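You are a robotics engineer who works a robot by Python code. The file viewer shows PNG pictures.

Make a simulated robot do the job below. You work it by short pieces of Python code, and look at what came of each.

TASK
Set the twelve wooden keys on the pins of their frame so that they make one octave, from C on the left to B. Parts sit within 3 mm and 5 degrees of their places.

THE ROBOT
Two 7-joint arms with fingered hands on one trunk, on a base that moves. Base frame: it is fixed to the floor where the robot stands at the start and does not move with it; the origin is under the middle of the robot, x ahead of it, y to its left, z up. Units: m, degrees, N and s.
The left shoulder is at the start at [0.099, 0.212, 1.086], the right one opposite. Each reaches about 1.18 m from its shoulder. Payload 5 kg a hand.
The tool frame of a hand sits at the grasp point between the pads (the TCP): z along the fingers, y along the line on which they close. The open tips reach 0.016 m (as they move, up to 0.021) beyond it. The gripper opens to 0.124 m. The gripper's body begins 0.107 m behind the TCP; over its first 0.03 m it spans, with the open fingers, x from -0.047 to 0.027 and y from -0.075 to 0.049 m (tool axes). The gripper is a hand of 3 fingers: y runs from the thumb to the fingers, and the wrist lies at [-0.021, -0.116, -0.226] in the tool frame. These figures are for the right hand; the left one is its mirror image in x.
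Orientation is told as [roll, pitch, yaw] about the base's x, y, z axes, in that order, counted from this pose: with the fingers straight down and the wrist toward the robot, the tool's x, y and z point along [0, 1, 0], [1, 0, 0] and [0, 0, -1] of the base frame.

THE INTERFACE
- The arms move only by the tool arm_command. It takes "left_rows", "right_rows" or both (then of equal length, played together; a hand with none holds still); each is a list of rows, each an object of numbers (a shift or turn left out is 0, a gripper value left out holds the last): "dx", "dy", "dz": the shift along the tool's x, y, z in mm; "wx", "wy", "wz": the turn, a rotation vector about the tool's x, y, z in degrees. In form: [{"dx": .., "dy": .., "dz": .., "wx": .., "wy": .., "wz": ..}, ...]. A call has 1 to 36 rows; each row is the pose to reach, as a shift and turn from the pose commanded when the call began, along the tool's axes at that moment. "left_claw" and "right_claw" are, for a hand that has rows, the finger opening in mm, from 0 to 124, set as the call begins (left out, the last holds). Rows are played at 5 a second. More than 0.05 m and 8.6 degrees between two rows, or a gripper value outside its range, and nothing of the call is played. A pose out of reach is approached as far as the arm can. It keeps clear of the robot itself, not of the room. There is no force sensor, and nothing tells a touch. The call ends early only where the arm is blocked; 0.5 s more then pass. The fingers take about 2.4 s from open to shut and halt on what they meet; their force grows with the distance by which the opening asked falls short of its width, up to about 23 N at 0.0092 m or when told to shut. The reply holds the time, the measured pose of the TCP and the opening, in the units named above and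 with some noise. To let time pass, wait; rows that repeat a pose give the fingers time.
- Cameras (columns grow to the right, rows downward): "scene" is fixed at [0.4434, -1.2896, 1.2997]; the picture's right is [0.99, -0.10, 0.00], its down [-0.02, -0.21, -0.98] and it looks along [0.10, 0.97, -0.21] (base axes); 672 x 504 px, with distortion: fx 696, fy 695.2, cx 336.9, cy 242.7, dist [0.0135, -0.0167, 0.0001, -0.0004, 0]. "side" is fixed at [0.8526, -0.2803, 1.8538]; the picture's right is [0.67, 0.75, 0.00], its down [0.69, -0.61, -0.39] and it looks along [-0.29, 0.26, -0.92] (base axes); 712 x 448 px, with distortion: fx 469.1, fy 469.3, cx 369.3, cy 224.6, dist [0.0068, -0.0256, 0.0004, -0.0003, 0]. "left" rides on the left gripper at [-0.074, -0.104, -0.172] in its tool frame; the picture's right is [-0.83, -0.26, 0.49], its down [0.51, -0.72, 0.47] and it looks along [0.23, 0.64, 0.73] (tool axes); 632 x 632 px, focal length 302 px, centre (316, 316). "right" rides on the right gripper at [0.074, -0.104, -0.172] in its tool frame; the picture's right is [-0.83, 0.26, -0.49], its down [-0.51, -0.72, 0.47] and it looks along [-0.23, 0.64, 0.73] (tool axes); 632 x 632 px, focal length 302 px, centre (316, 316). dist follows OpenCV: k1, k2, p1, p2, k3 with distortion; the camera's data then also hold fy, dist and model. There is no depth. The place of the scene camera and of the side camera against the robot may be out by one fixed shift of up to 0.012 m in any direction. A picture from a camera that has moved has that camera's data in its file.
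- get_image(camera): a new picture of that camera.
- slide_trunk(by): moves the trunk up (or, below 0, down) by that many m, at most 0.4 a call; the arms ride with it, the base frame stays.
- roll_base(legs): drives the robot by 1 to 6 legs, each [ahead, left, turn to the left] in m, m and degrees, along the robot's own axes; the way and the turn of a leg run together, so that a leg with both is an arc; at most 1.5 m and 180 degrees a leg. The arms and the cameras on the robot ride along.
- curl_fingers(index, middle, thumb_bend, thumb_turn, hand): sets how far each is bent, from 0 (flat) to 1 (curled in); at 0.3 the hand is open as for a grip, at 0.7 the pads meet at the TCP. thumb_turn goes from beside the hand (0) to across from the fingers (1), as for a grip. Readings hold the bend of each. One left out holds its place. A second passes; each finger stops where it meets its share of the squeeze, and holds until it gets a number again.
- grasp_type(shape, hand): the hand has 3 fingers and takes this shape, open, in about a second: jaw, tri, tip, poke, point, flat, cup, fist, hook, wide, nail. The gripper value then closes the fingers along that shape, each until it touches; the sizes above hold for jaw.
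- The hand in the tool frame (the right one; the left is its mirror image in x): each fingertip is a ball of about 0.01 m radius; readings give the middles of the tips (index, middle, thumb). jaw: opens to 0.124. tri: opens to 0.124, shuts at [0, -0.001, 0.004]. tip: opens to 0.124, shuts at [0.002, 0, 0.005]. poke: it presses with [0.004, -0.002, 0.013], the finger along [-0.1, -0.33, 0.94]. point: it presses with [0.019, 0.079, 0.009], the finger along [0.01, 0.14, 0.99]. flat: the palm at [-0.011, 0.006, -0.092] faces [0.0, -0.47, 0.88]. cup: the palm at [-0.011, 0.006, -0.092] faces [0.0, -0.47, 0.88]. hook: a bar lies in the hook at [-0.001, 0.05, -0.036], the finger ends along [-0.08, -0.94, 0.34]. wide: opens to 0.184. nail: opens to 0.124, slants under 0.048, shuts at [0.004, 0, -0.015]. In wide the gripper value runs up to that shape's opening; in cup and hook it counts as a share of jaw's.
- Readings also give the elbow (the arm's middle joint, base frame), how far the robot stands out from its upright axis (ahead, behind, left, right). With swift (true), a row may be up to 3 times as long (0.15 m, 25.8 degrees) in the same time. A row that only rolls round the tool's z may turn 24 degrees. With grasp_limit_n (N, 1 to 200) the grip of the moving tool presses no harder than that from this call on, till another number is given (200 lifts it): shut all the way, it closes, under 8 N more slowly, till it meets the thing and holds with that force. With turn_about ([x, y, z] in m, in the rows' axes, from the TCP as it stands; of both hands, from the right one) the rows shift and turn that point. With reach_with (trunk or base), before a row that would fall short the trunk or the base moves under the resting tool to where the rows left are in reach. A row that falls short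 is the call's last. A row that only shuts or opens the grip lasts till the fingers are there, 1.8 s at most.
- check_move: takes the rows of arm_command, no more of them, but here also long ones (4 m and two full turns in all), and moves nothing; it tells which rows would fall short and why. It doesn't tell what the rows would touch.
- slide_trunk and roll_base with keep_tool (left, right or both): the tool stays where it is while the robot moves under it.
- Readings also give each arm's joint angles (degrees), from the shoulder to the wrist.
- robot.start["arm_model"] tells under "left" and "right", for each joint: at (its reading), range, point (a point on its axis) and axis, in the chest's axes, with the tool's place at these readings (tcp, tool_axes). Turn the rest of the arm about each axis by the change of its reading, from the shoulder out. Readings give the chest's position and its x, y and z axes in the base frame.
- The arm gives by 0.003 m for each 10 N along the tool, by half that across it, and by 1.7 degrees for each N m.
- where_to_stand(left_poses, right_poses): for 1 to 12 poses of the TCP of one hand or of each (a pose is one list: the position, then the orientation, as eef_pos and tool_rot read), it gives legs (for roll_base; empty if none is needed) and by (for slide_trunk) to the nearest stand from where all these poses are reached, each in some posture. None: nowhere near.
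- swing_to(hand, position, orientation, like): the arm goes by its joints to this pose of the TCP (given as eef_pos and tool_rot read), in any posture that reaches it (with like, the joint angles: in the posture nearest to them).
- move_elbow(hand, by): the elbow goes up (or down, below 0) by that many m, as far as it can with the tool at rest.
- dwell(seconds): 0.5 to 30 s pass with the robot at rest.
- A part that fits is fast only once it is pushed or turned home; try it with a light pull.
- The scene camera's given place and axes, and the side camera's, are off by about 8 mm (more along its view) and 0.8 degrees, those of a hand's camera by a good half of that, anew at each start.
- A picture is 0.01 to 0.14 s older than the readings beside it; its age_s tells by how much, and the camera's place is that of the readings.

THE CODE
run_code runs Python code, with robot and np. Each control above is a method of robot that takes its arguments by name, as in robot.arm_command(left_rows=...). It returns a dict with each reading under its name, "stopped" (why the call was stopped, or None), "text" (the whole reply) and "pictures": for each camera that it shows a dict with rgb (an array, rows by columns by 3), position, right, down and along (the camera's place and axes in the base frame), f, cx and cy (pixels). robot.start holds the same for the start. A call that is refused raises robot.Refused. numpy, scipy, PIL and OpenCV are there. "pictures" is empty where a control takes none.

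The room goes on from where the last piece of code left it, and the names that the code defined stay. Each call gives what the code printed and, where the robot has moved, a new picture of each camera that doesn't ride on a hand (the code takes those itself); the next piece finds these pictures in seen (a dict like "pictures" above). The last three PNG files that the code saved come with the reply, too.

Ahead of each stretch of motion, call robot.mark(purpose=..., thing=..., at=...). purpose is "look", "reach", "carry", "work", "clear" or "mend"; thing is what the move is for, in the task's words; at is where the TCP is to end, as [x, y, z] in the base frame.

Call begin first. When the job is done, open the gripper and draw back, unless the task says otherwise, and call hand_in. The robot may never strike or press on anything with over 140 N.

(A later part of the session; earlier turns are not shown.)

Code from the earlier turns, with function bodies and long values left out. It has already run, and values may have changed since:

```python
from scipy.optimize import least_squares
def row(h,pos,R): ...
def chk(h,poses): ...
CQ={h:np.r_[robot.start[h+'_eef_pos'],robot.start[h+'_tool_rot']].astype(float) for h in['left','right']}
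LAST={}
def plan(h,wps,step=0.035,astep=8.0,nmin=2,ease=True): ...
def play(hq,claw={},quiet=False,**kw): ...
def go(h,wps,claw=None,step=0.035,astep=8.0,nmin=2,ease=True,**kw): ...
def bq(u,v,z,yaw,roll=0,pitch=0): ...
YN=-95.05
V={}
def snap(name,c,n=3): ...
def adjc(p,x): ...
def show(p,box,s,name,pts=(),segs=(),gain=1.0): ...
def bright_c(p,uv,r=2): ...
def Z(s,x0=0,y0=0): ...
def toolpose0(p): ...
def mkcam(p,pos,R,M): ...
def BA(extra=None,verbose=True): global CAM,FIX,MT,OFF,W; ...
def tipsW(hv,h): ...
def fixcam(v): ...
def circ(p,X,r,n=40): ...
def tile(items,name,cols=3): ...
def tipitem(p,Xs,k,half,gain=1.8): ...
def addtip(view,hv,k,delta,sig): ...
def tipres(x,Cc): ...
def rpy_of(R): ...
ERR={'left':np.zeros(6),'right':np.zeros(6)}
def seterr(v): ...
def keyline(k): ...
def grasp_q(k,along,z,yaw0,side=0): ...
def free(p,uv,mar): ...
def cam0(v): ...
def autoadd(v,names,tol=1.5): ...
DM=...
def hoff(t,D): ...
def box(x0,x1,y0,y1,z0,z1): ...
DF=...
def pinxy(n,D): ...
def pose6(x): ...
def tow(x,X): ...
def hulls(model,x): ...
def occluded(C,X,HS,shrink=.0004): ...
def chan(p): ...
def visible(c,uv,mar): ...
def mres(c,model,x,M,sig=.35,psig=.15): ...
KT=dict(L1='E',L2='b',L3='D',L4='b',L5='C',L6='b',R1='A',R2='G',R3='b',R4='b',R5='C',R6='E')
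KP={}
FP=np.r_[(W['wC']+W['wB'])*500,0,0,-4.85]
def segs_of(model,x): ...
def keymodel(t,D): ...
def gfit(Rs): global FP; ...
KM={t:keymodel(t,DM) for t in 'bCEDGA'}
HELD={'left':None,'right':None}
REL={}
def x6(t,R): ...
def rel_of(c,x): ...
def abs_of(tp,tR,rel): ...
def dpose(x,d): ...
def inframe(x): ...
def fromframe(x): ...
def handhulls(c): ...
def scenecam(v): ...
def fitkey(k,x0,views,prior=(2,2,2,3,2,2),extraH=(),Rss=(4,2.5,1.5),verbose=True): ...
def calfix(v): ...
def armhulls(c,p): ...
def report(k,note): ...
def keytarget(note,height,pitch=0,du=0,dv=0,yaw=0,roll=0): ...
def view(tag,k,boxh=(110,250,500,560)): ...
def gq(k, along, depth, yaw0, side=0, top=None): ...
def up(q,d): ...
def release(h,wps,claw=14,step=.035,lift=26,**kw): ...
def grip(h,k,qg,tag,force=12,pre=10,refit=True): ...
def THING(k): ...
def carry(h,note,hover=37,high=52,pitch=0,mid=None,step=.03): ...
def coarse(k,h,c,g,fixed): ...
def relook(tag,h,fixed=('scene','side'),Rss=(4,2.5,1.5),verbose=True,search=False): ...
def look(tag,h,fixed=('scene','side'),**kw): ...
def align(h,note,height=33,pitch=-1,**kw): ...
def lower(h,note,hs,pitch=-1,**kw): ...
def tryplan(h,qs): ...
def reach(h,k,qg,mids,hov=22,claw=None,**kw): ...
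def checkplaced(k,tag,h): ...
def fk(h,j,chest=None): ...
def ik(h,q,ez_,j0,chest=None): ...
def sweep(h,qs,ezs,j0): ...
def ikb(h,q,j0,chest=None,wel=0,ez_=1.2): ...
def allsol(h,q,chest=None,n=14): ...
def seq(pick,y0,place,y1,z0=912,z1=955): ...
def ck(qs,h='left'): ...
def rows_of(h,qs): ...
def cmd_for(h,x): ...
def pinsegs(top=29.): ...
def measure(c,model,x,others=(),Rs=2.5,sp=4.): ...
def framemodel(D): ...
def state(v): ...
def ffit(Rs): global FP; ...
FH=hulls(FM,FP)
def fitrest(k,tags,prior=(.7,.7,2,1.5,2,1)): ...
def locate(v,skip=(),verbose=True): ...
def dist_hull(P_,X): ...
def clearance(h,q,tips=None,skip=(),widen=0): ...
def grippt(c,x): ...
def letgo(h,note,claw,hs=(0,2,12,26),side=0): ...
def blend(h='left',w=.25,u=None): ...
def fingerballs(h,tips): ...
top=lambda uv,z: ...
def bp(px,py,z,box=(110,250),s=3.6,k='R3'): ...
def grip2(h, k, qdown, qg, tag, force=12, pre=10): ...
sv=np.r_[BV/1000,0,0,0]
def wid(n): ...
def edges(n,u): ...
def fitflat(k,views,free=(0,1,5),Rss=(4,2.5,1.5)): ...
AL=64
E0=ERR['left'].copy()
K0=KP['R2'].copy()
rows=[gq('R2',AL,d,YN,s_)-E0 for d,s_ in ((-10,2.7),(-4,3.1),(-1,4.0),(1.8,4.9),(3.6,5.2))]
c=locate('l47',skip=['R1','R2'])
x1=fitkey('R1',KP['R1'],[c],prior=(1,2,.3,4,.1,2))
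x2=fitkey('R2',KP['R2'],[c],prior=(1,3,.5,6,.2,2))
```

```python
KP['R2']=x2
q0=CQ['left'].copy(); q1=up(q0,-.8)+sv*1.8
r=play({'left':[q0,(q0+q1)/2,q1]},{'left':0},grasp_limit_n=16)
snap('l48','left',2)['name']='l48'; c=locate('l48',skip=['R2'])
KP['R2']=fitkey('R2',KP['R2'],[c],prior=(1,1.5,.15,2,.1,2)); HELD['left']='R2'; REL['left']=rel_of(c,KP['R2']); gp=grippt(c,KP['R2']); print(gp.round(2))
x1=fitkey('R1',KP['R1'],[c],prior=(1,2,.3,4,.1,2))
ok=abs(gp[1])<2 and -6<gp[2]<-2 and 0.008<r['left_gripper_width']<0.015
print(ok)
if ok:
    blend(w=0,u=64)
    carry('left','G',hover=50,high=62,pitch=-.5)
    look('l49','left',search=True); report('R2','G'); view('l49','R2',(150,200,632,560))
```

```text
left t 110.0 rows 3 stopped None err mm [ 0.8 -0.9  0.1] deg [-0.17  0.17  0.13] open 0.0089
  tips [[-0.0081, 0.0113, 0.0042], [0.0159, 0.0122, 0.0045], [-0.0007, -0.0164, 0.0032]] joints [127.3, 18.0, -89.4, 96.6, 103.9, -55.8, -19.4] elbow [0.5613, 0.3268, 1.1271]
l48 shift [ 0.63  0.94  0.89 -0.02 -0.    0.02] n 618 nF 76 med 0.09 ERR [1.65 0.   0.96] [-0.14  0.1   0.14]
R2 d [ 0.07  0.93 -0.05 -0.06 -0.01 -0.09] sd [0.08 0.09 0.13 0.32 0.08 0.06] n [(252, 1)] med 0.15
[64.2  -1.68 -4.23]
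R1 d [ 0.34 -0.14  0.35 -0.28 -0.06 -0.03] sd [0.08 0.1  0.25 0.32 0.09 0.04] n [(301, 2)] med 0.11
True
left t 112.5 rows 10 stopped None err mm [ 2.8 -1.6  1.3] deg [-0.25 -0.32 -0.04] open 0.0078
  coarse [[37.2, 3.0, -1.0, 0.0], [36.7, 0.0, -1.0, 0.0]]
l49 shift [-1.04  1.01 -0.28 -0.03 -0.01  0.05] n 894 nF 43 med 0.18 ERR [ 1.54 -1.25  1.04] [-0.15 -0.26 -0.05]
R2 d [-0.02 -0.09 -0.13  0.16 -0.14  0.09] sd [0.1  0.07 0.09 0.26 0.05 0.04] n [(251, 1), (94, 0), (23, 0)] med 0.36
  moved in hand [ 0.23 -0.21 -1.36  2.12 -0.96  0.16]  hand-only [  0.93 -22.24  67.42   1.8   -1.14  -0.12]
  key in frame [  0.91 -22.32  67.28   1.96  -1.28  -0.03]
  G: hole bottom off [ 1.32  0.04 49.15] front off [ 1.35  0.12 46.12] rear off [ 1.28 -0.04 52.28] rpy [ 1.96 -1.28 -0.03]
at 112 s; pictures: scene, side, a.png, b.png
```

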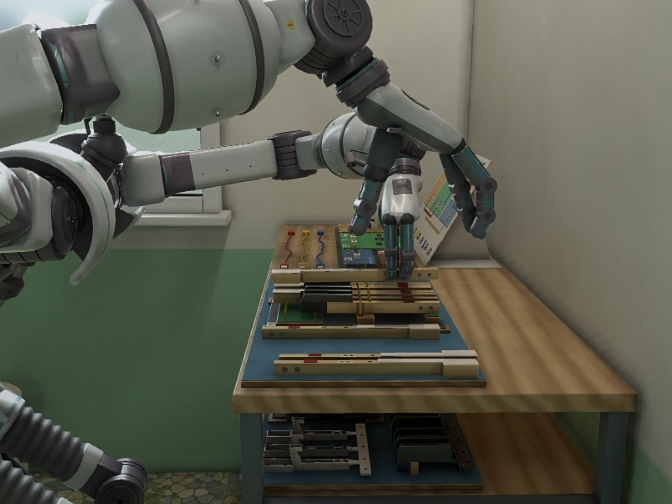

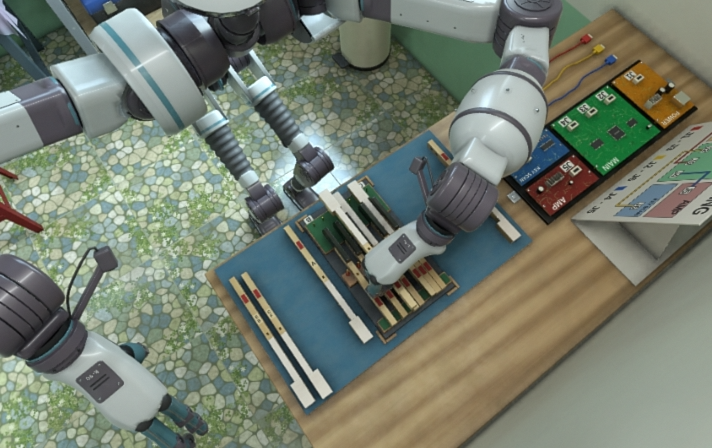

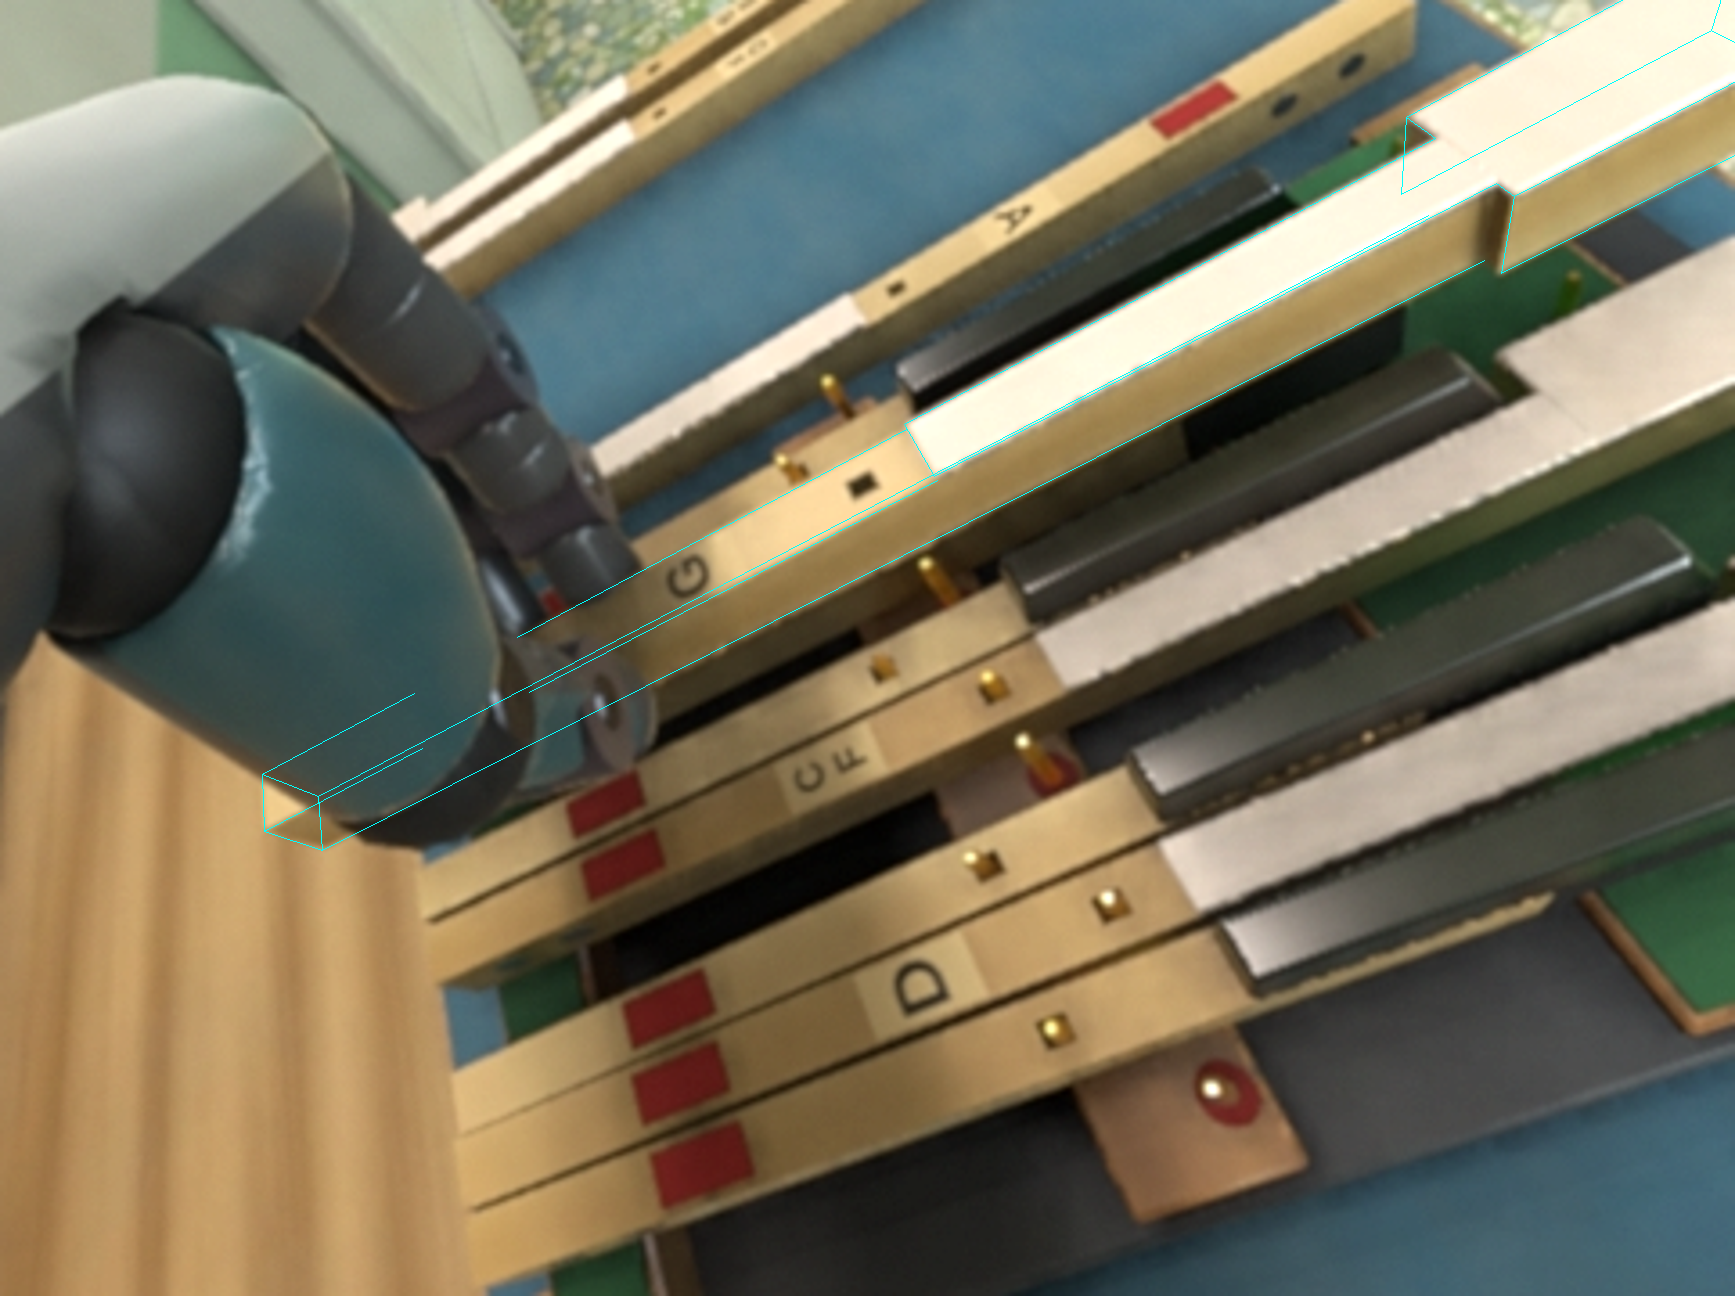

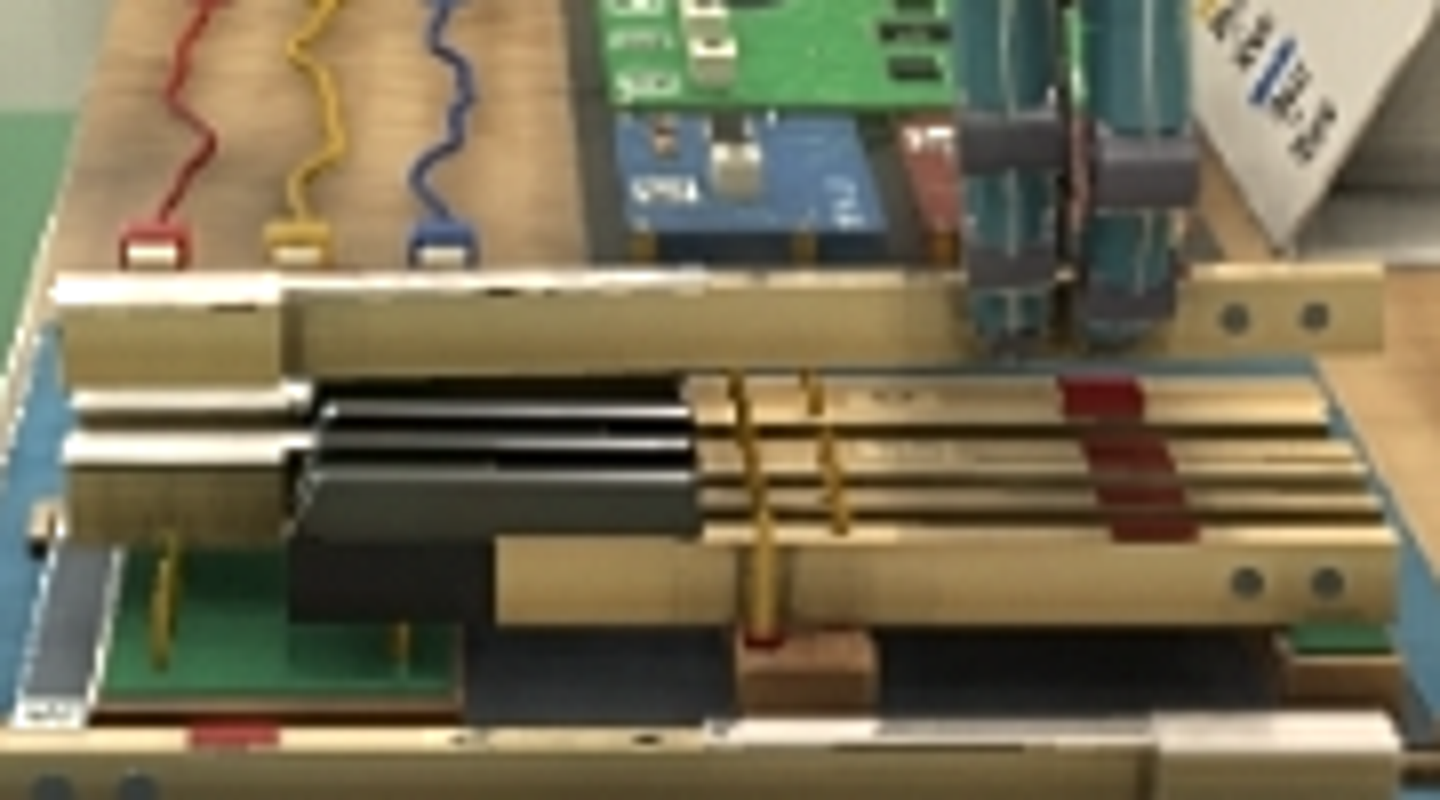

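```python
blend(w=.4)
robot.mark(purpose='carry',thing=THING('R2'),at=cmd_for('left',keytarget('G',14,-4))[:3].tolist())
lower('left','G',(44,38,33.5,30.5,28,24.5,21.5),pitch=(-1,-1,-1,-1,-1,-1.3,-1.8),du=.3,dv=-.1,yaw=-.15)
look('l50','left'); report('R2','G'); view('l50','R2',(150,200,632,560))
for hh,p_ in ((16,-4),(15,-4.2),(14,-4.3),(13,-4.2),(12,-4)): print(hh,clearance('left',cmd_for('left',keytarget('G',hh,p_))+ERR['left']))
```

```text
left t 114.1 rows 7 stopped None err mm [-0.  -0.3  0.2] deg [-0.34  0.24  0.26] open 0.0078
l50 shift [ 0.37  0.88  1.31 -0.11  0.11  0.02] n 888 nF 48 med 0.21 ERR [0.65 0.07 1.29] [-0.37  0.11  0.22]
R2 d [-0.02 -0.21 -0.37  0.4   0.01  0.01] sd [0.13 0.07 0.1  0.37 0.06 0.04] n [(186, 1), (73, 1), (24, 0)] med 0.29
  moved in hand [-0.08 -0.32 -0.33 -1.08 -0.05 -0.03]  hand-only [ -0.87 -21.2   40.48  -1.21  -1.53  -0.06]
  key in frame [ -0.87 -21.41  40.11  -0.81  -1.52  -0.05]
  G: hole bottom off [-0.39  0.08 21.97] front off [-0.35  0.2  18.48] rear off [-0.44 -0.05 25.67] rpy [-0.81 -1.52 -0.05]
16 {('index', 'G#'): np.float64(3.6), ('middle', 'G#'): np.float64(5.0), ('thumb', 'F#'): np.float64(2.3), ('thumb', 'F'): np.float64(3.7)}
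15 {('index', 'G#'): np.float64(2.7), ('middle', 'G#'): np.float64(4.2), ('thumb', 'F#'): np.float64(1.5), ('thumb', 'F'): np.float64(3.0)}
14 {('index', 'G#'): np.float64(1.8), ('middle', 'G#'): np.float64(3.3), ('thumb', 'F#'): np.float64(0.6), ('thumb', 'F'): np.float64(2.3)}
13 {('index', 'G#'): np.float64(0.7), ('middle', 'G#'): np.float64(2.2), ('thumb', 'F#'): np.float64(-0.5), ('thumb', 'F'): np.float64(1.6)}
12 {('index', 'G#'): np.float64(-0.4), ('middle', 'G#'): np.float64(1.0), ('thumb', 'F#'): np.float64(-1.2), ('thumb', 'F'): np.float64(1.1)}
at 114 s; pictures: scene, side, a.png, b.png
```

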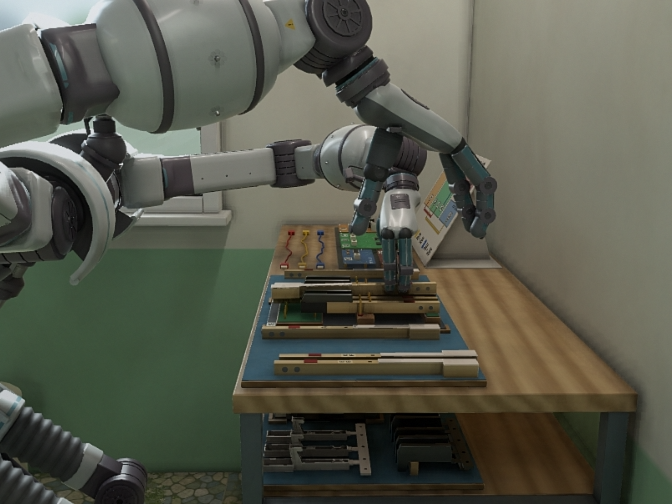

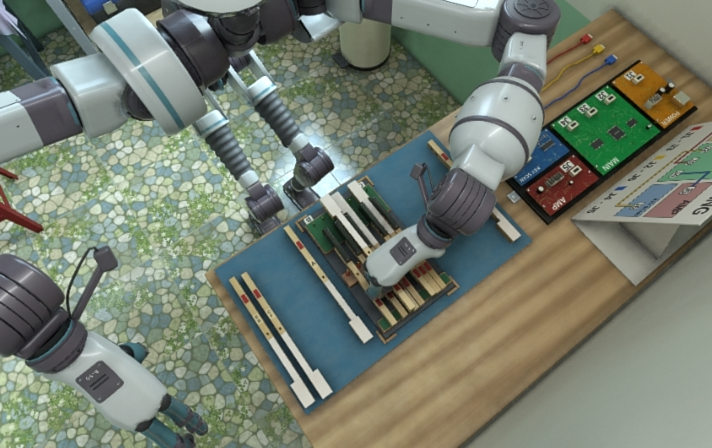

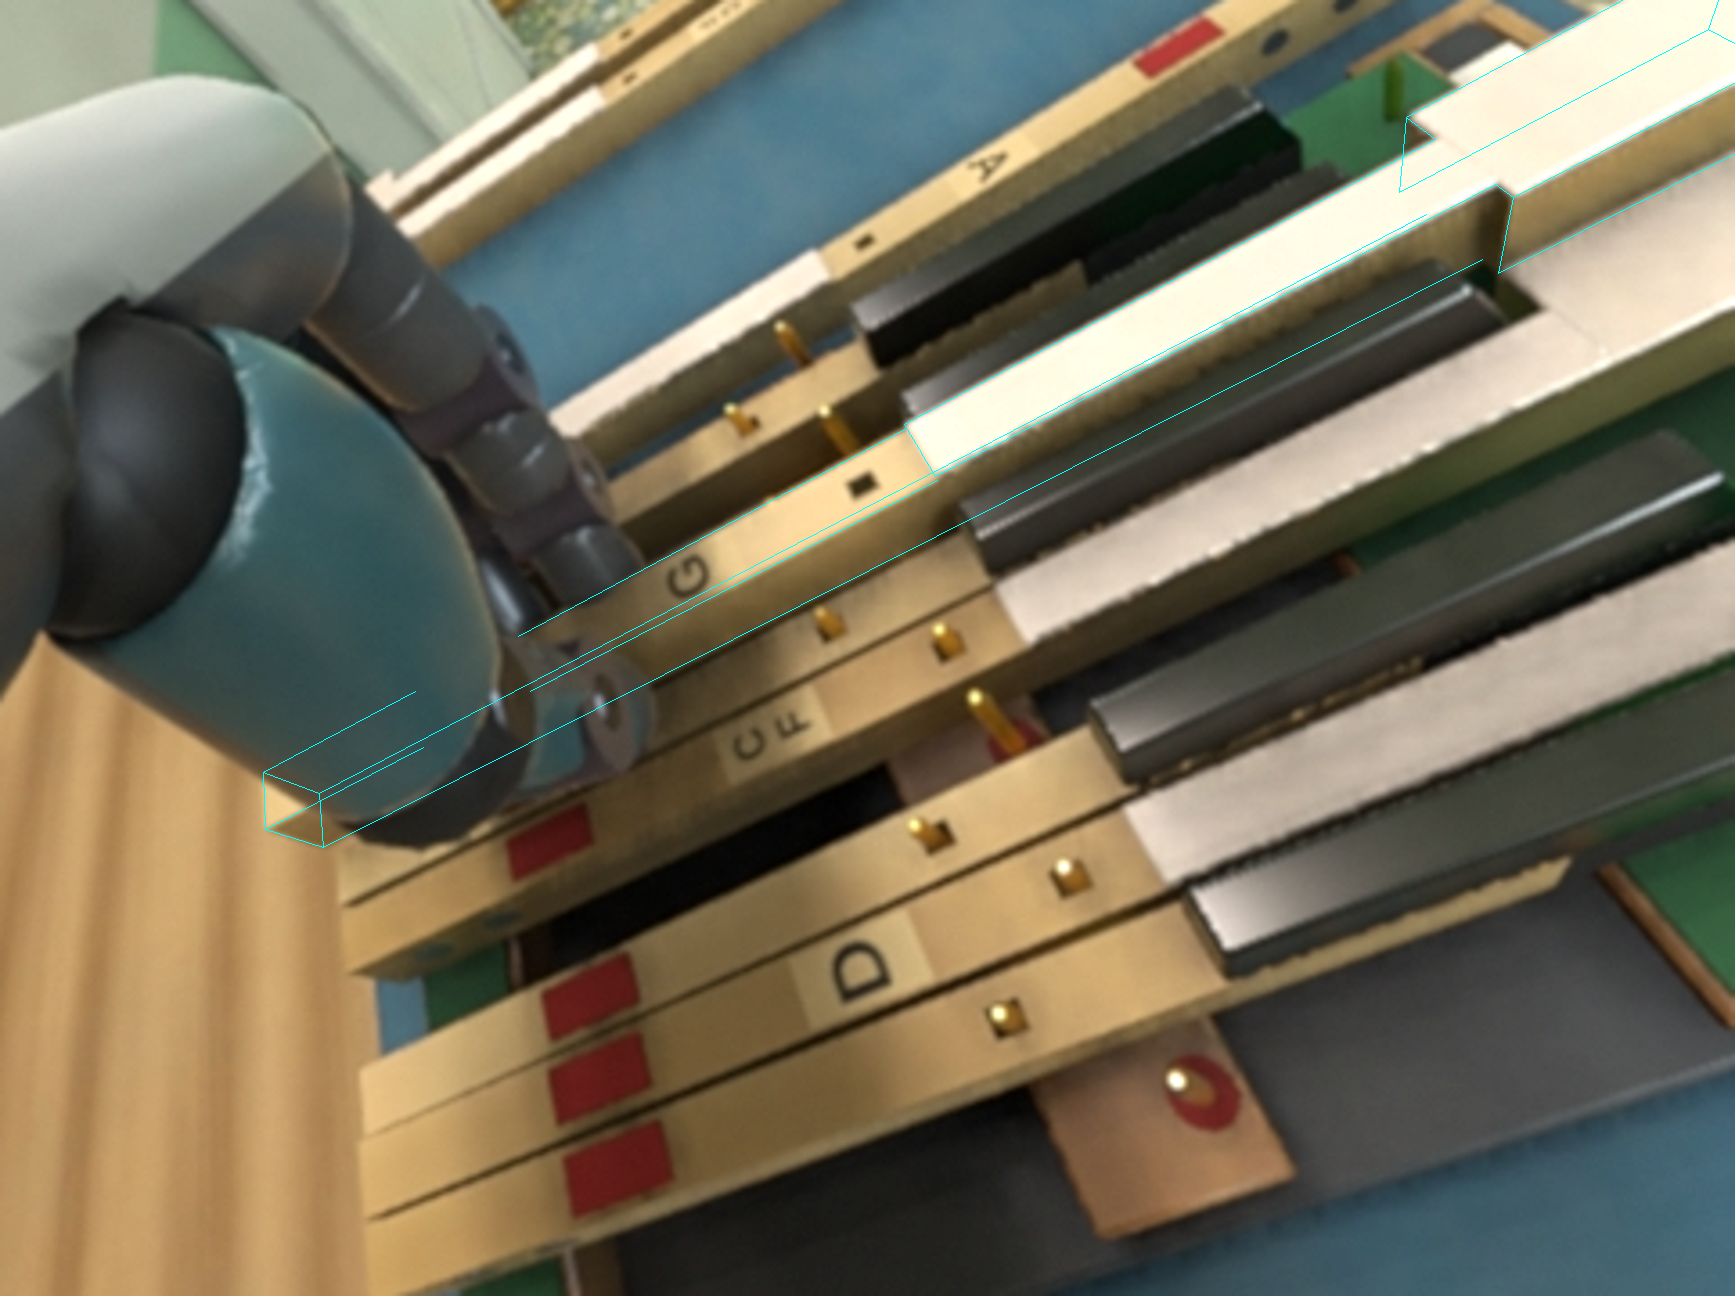

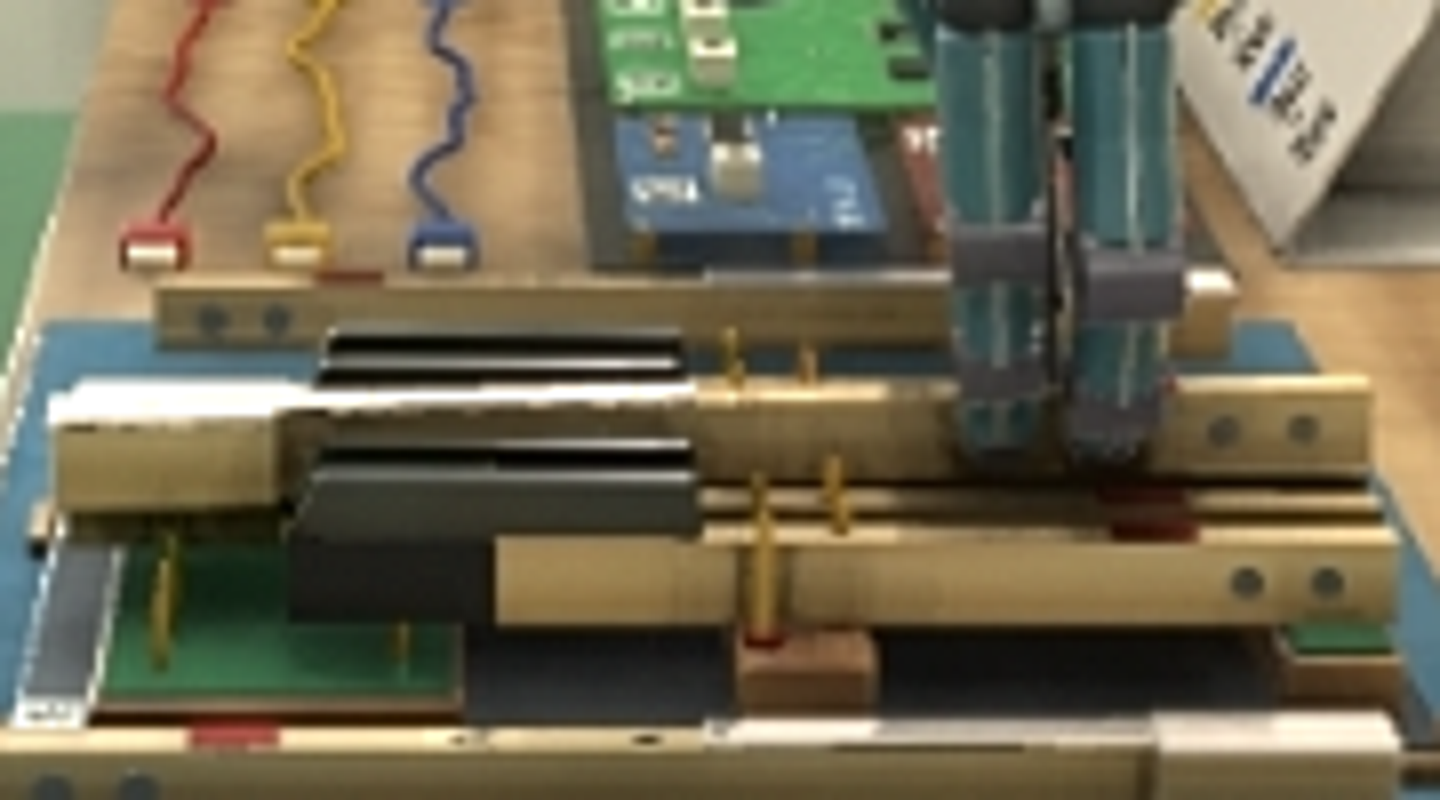

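```python
blend(w=.6)
lower('left','G',(18.5,16,14.5,13.8),pitch=(-2.8,-3.7,-4.2,-4.3),du=.6,dv=-.1,yaw=-.15)
look('l51','left'); report('R2','G'); view('l51','R2',(150,200,632,560))
print(clearance('left',np.r_[CAM['l51']['tp'],rpy_of(CAM['l51']['tR'])]))
```

```text
left t 115.0 rows 4 stopped None err mm [ 1.1 -0.   1.8] deg [ 0.03 -0.01  0.46] open 0.0077
l51 shift [ 0.14  0.22  0.38 -0.08  0.27 -0.06] n 957 nF 51 med 0.2 ERR [1.35 0.23 1.43] [-0.19 -0.1   0.38]
R2 d [ 0.3   0.04  0.07  0.68  0.29 -0.18] sd [0.13 0.07 0.12 0.42 0.07 0.05] n [(134, 0), (51, 0), (18, 0)] med 0.28
  moved in hand [-0.03  0.08  0.88 -0.15  0.69  0.02]  hand-only [ -0.54 -21.56  32.98  -0.98  -3.93   0.24]
  key in frame [ -0.24 -21.51  33.07  -0.28  -3.64   0.06]
  G: hole bottom off [ 0.91  0.15 14.96] front off [1.18 0.   6.54] rear off [ 0.63  0.3  23.85] rpy [-0.28 -3.64  0.06]
{('index', 'G#'): np.float64(2.0), ('middle', 'G#'): np.float64(2.4), ('thumb', 'F#'): np.float64(0.7), ('thumb', 'F'): np.float64(2.2)}
at 115 s; pictures: scene, side, a.png, b.png
```

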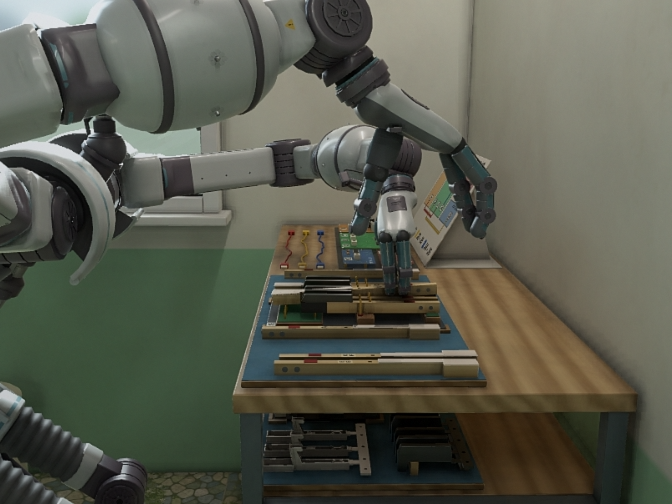

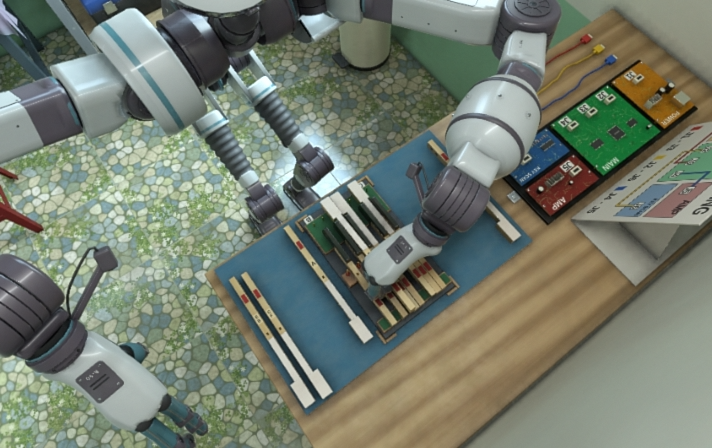

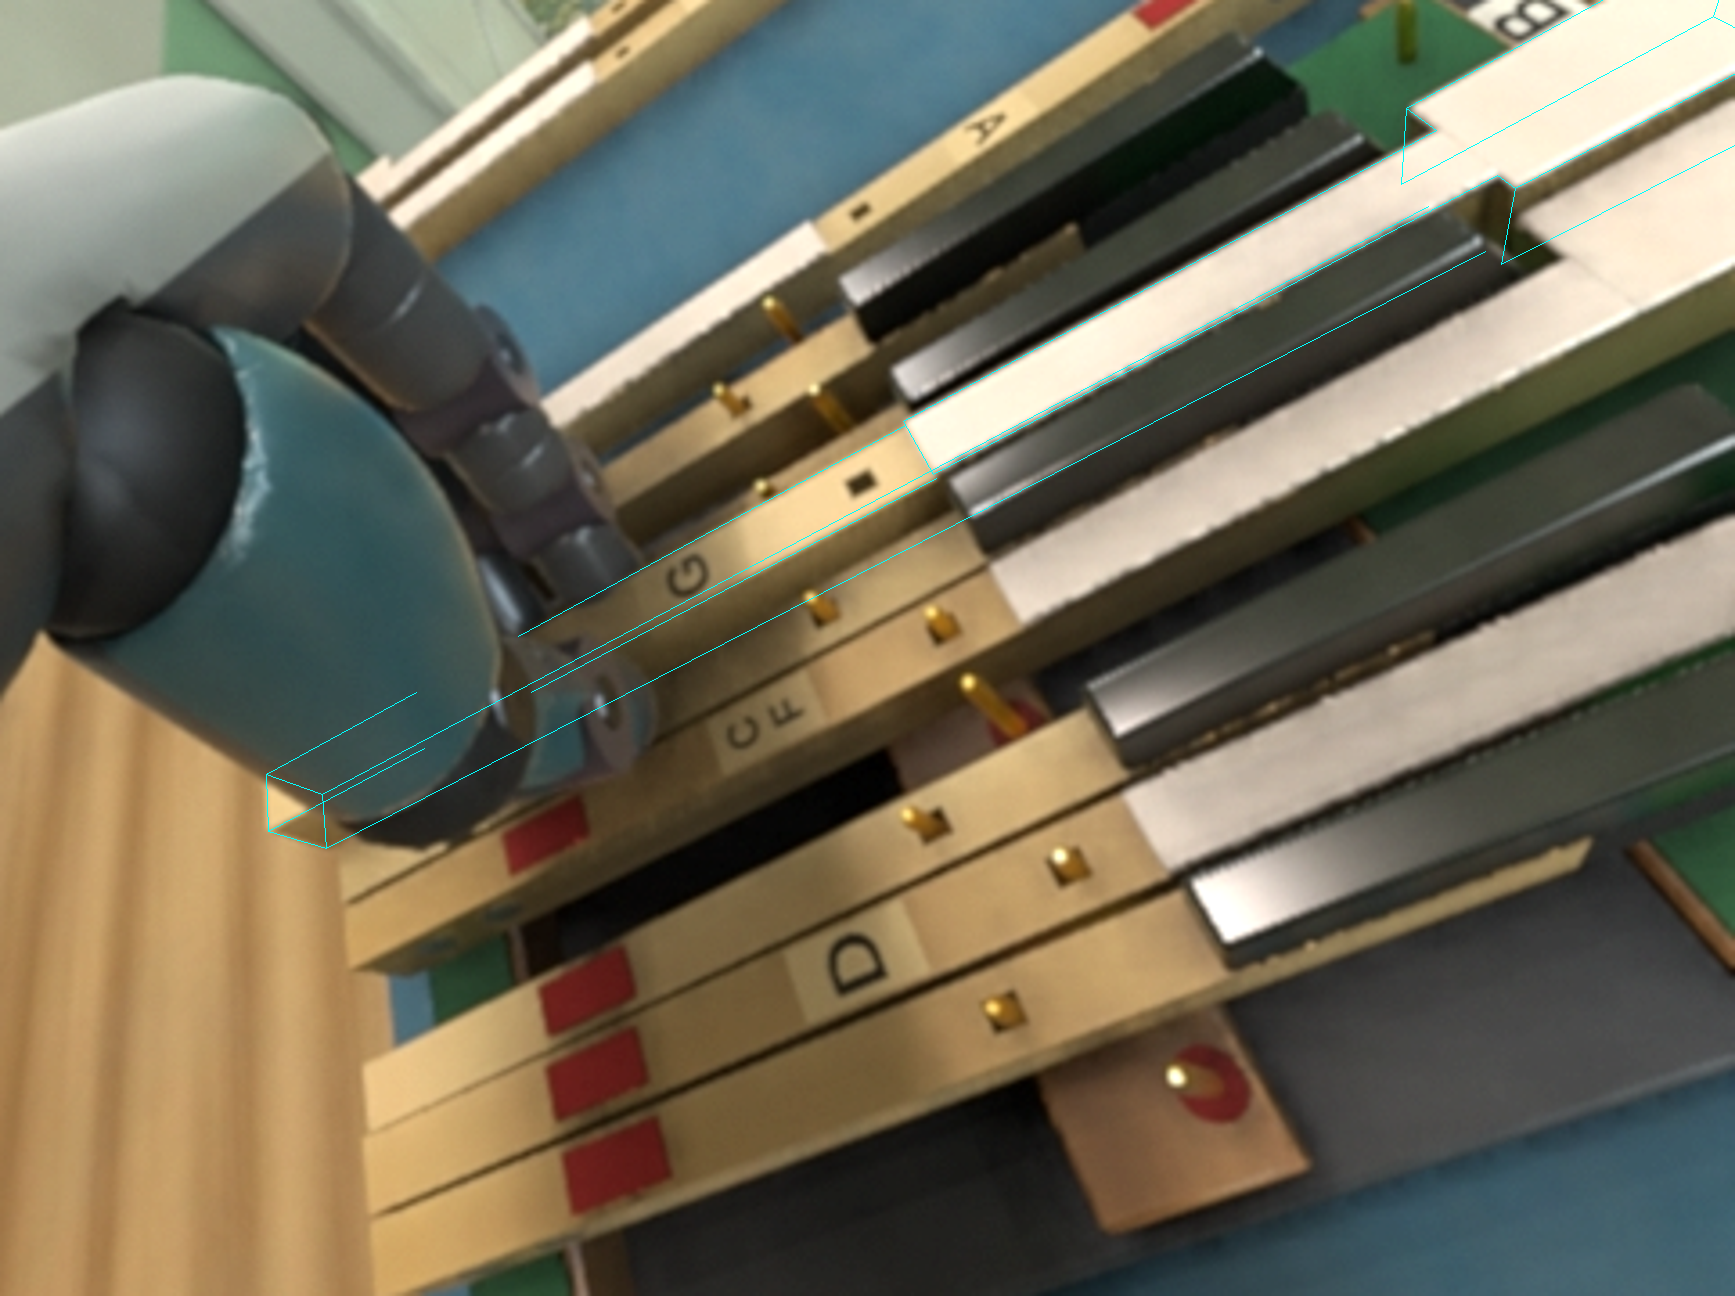

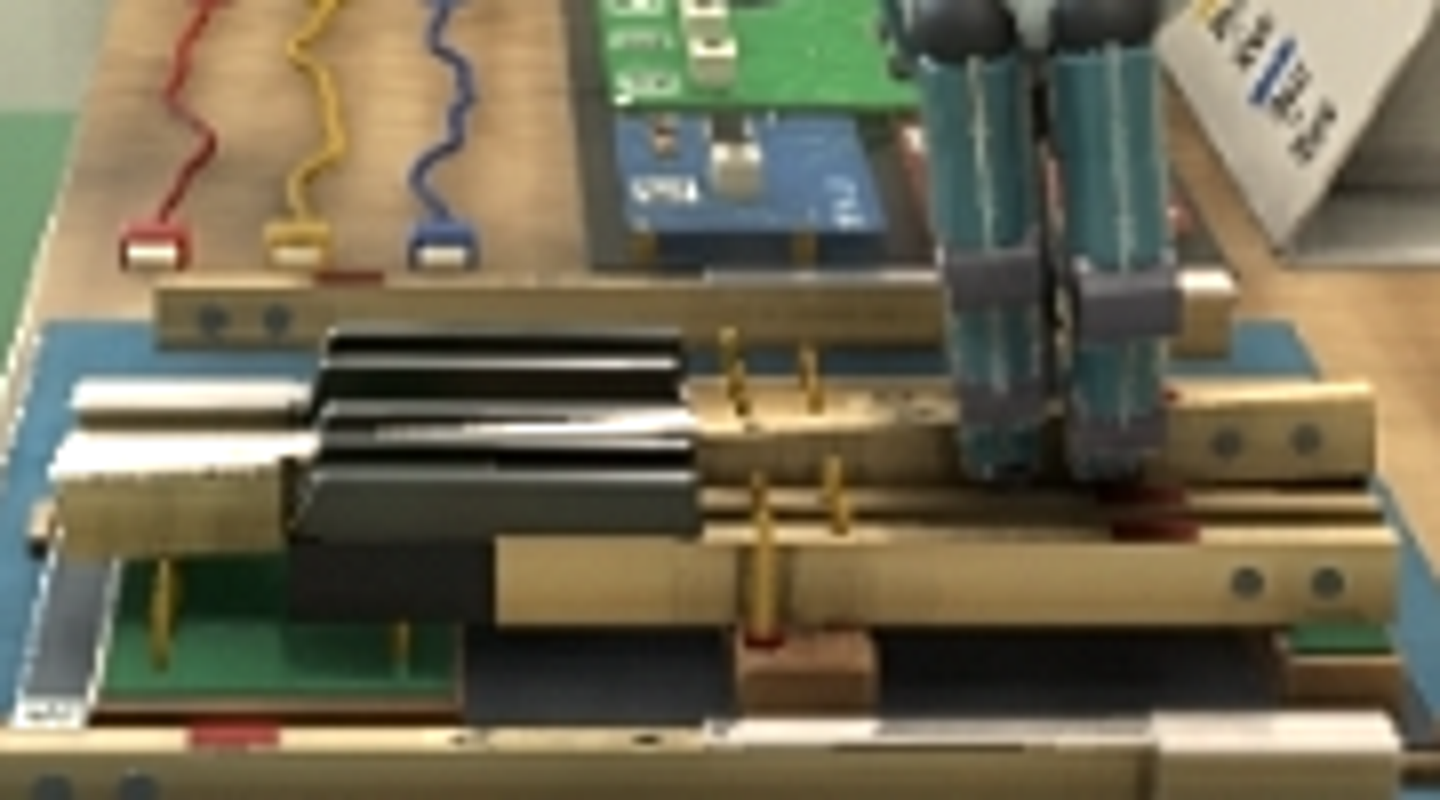

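```python
cs=scenecam('l51scene')
b,f=pinxy('G',DF); pin=[tuple(tow(FP,[[f[0],f[1],-12],[f[0],f[1],8]]))]
b2,f2=pinxy('A',DF); pin+=[tuple(tow(FP,[[f2[0],f2[1],-12],[f2[0],f2[1],8]]))]
show(cs,(266,282,316,322),24,'a.png',gain=1.8,segs=segs_of(KM['G'],KP['R2'])+pin)
show(cs,(266,282,316,322),24,'b.png',gain=1.8)
show(CAM['l51'],(500,170,632,310),9,'c.png',gain=1.1,segs=segs_of(KM['G'],KP['R2'])+pin)
x=fitkey('R2',KP['R2'],[cs],prior=(1,.3,2,.5,1,.2),extraH=armhulls(CAM['l51'],V['l51'])); K0=KP['R2']; KP['R2']=x; report('R2','G'); KP['R2']=K0
print(DF)
```

```text
R2 d [0.17 0.   0.55 4.65 0.16 0.  ] sd [0.52 0.3  0.19 1.16 0.11 0.2 ] n [(58, 0)] med 0.45
  G: hole bottom off [ 1.    1.63 15.57] front off [1.25 1.47 7.39] rear off [ 0.74  1.8  24.07] rpy [ 4.37 -3.48  0.07]
{'f0': np.float64(-145.13859742434346), 'f1': np.float64(-68.14884003616474), 'fv': np.float64(85.87651490245928), 'fz': np.float64(-8.955010651157076), 'b0': np.float64(115.81579507767023), 'b1': np.float64(138.0786263262821), 'bv': np.float64(85.66663935420074), 'bz': np.float64(0.5227508954132055), 'uw': np.float64(-132.62916446781637), 'ub': np.float64(-79.75338108856845), 'ubb': np.float64(17.98182945431235), 'pz': np.float64(7.929842083160347), 'pb': np.float64(28.614253736976277), 'sc': 1.0, 'l0': np.float64(-164.93638459801892), 'l1': np.float64(-149.55115033715393), 'lz': np.float64(-18.890860256972058), 'lv0': np.float64(61.498849633495276), 'lv1': np.float64(80.1569559656734), 'r0': np.float64(-6.1534364773428445), 'r1': np.float64(24.785696165494937), 'rv': np.float64(87.69204755992273), 'rz': np.float64(-1.6476305333862638), 'vC': np.float64(75.5752671802896), 'vC#': np.float64(61.207498236994525), 'vD': np.float64(46.9885340293049), 'vD#': np.float64(32.889196363497526), 'vE': np.float64(18.463776898729844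), 'vF': np.float64(5.085344545881299), 'vF#': np.float64(-8.318134875087573), 'vG': np.float64(-21.74383880327548), 'vG#': np.float64(-35.33325111732189), 'vA': np.float64(-48.69150041921922), 'vA#': np.float64(-62.15801144730864), 'vB': np.float64(-75.56270470332494), 'wp': np.float64(23.522036292500207)}
at 115 s; pictures: a.png, b.png, c.png
```

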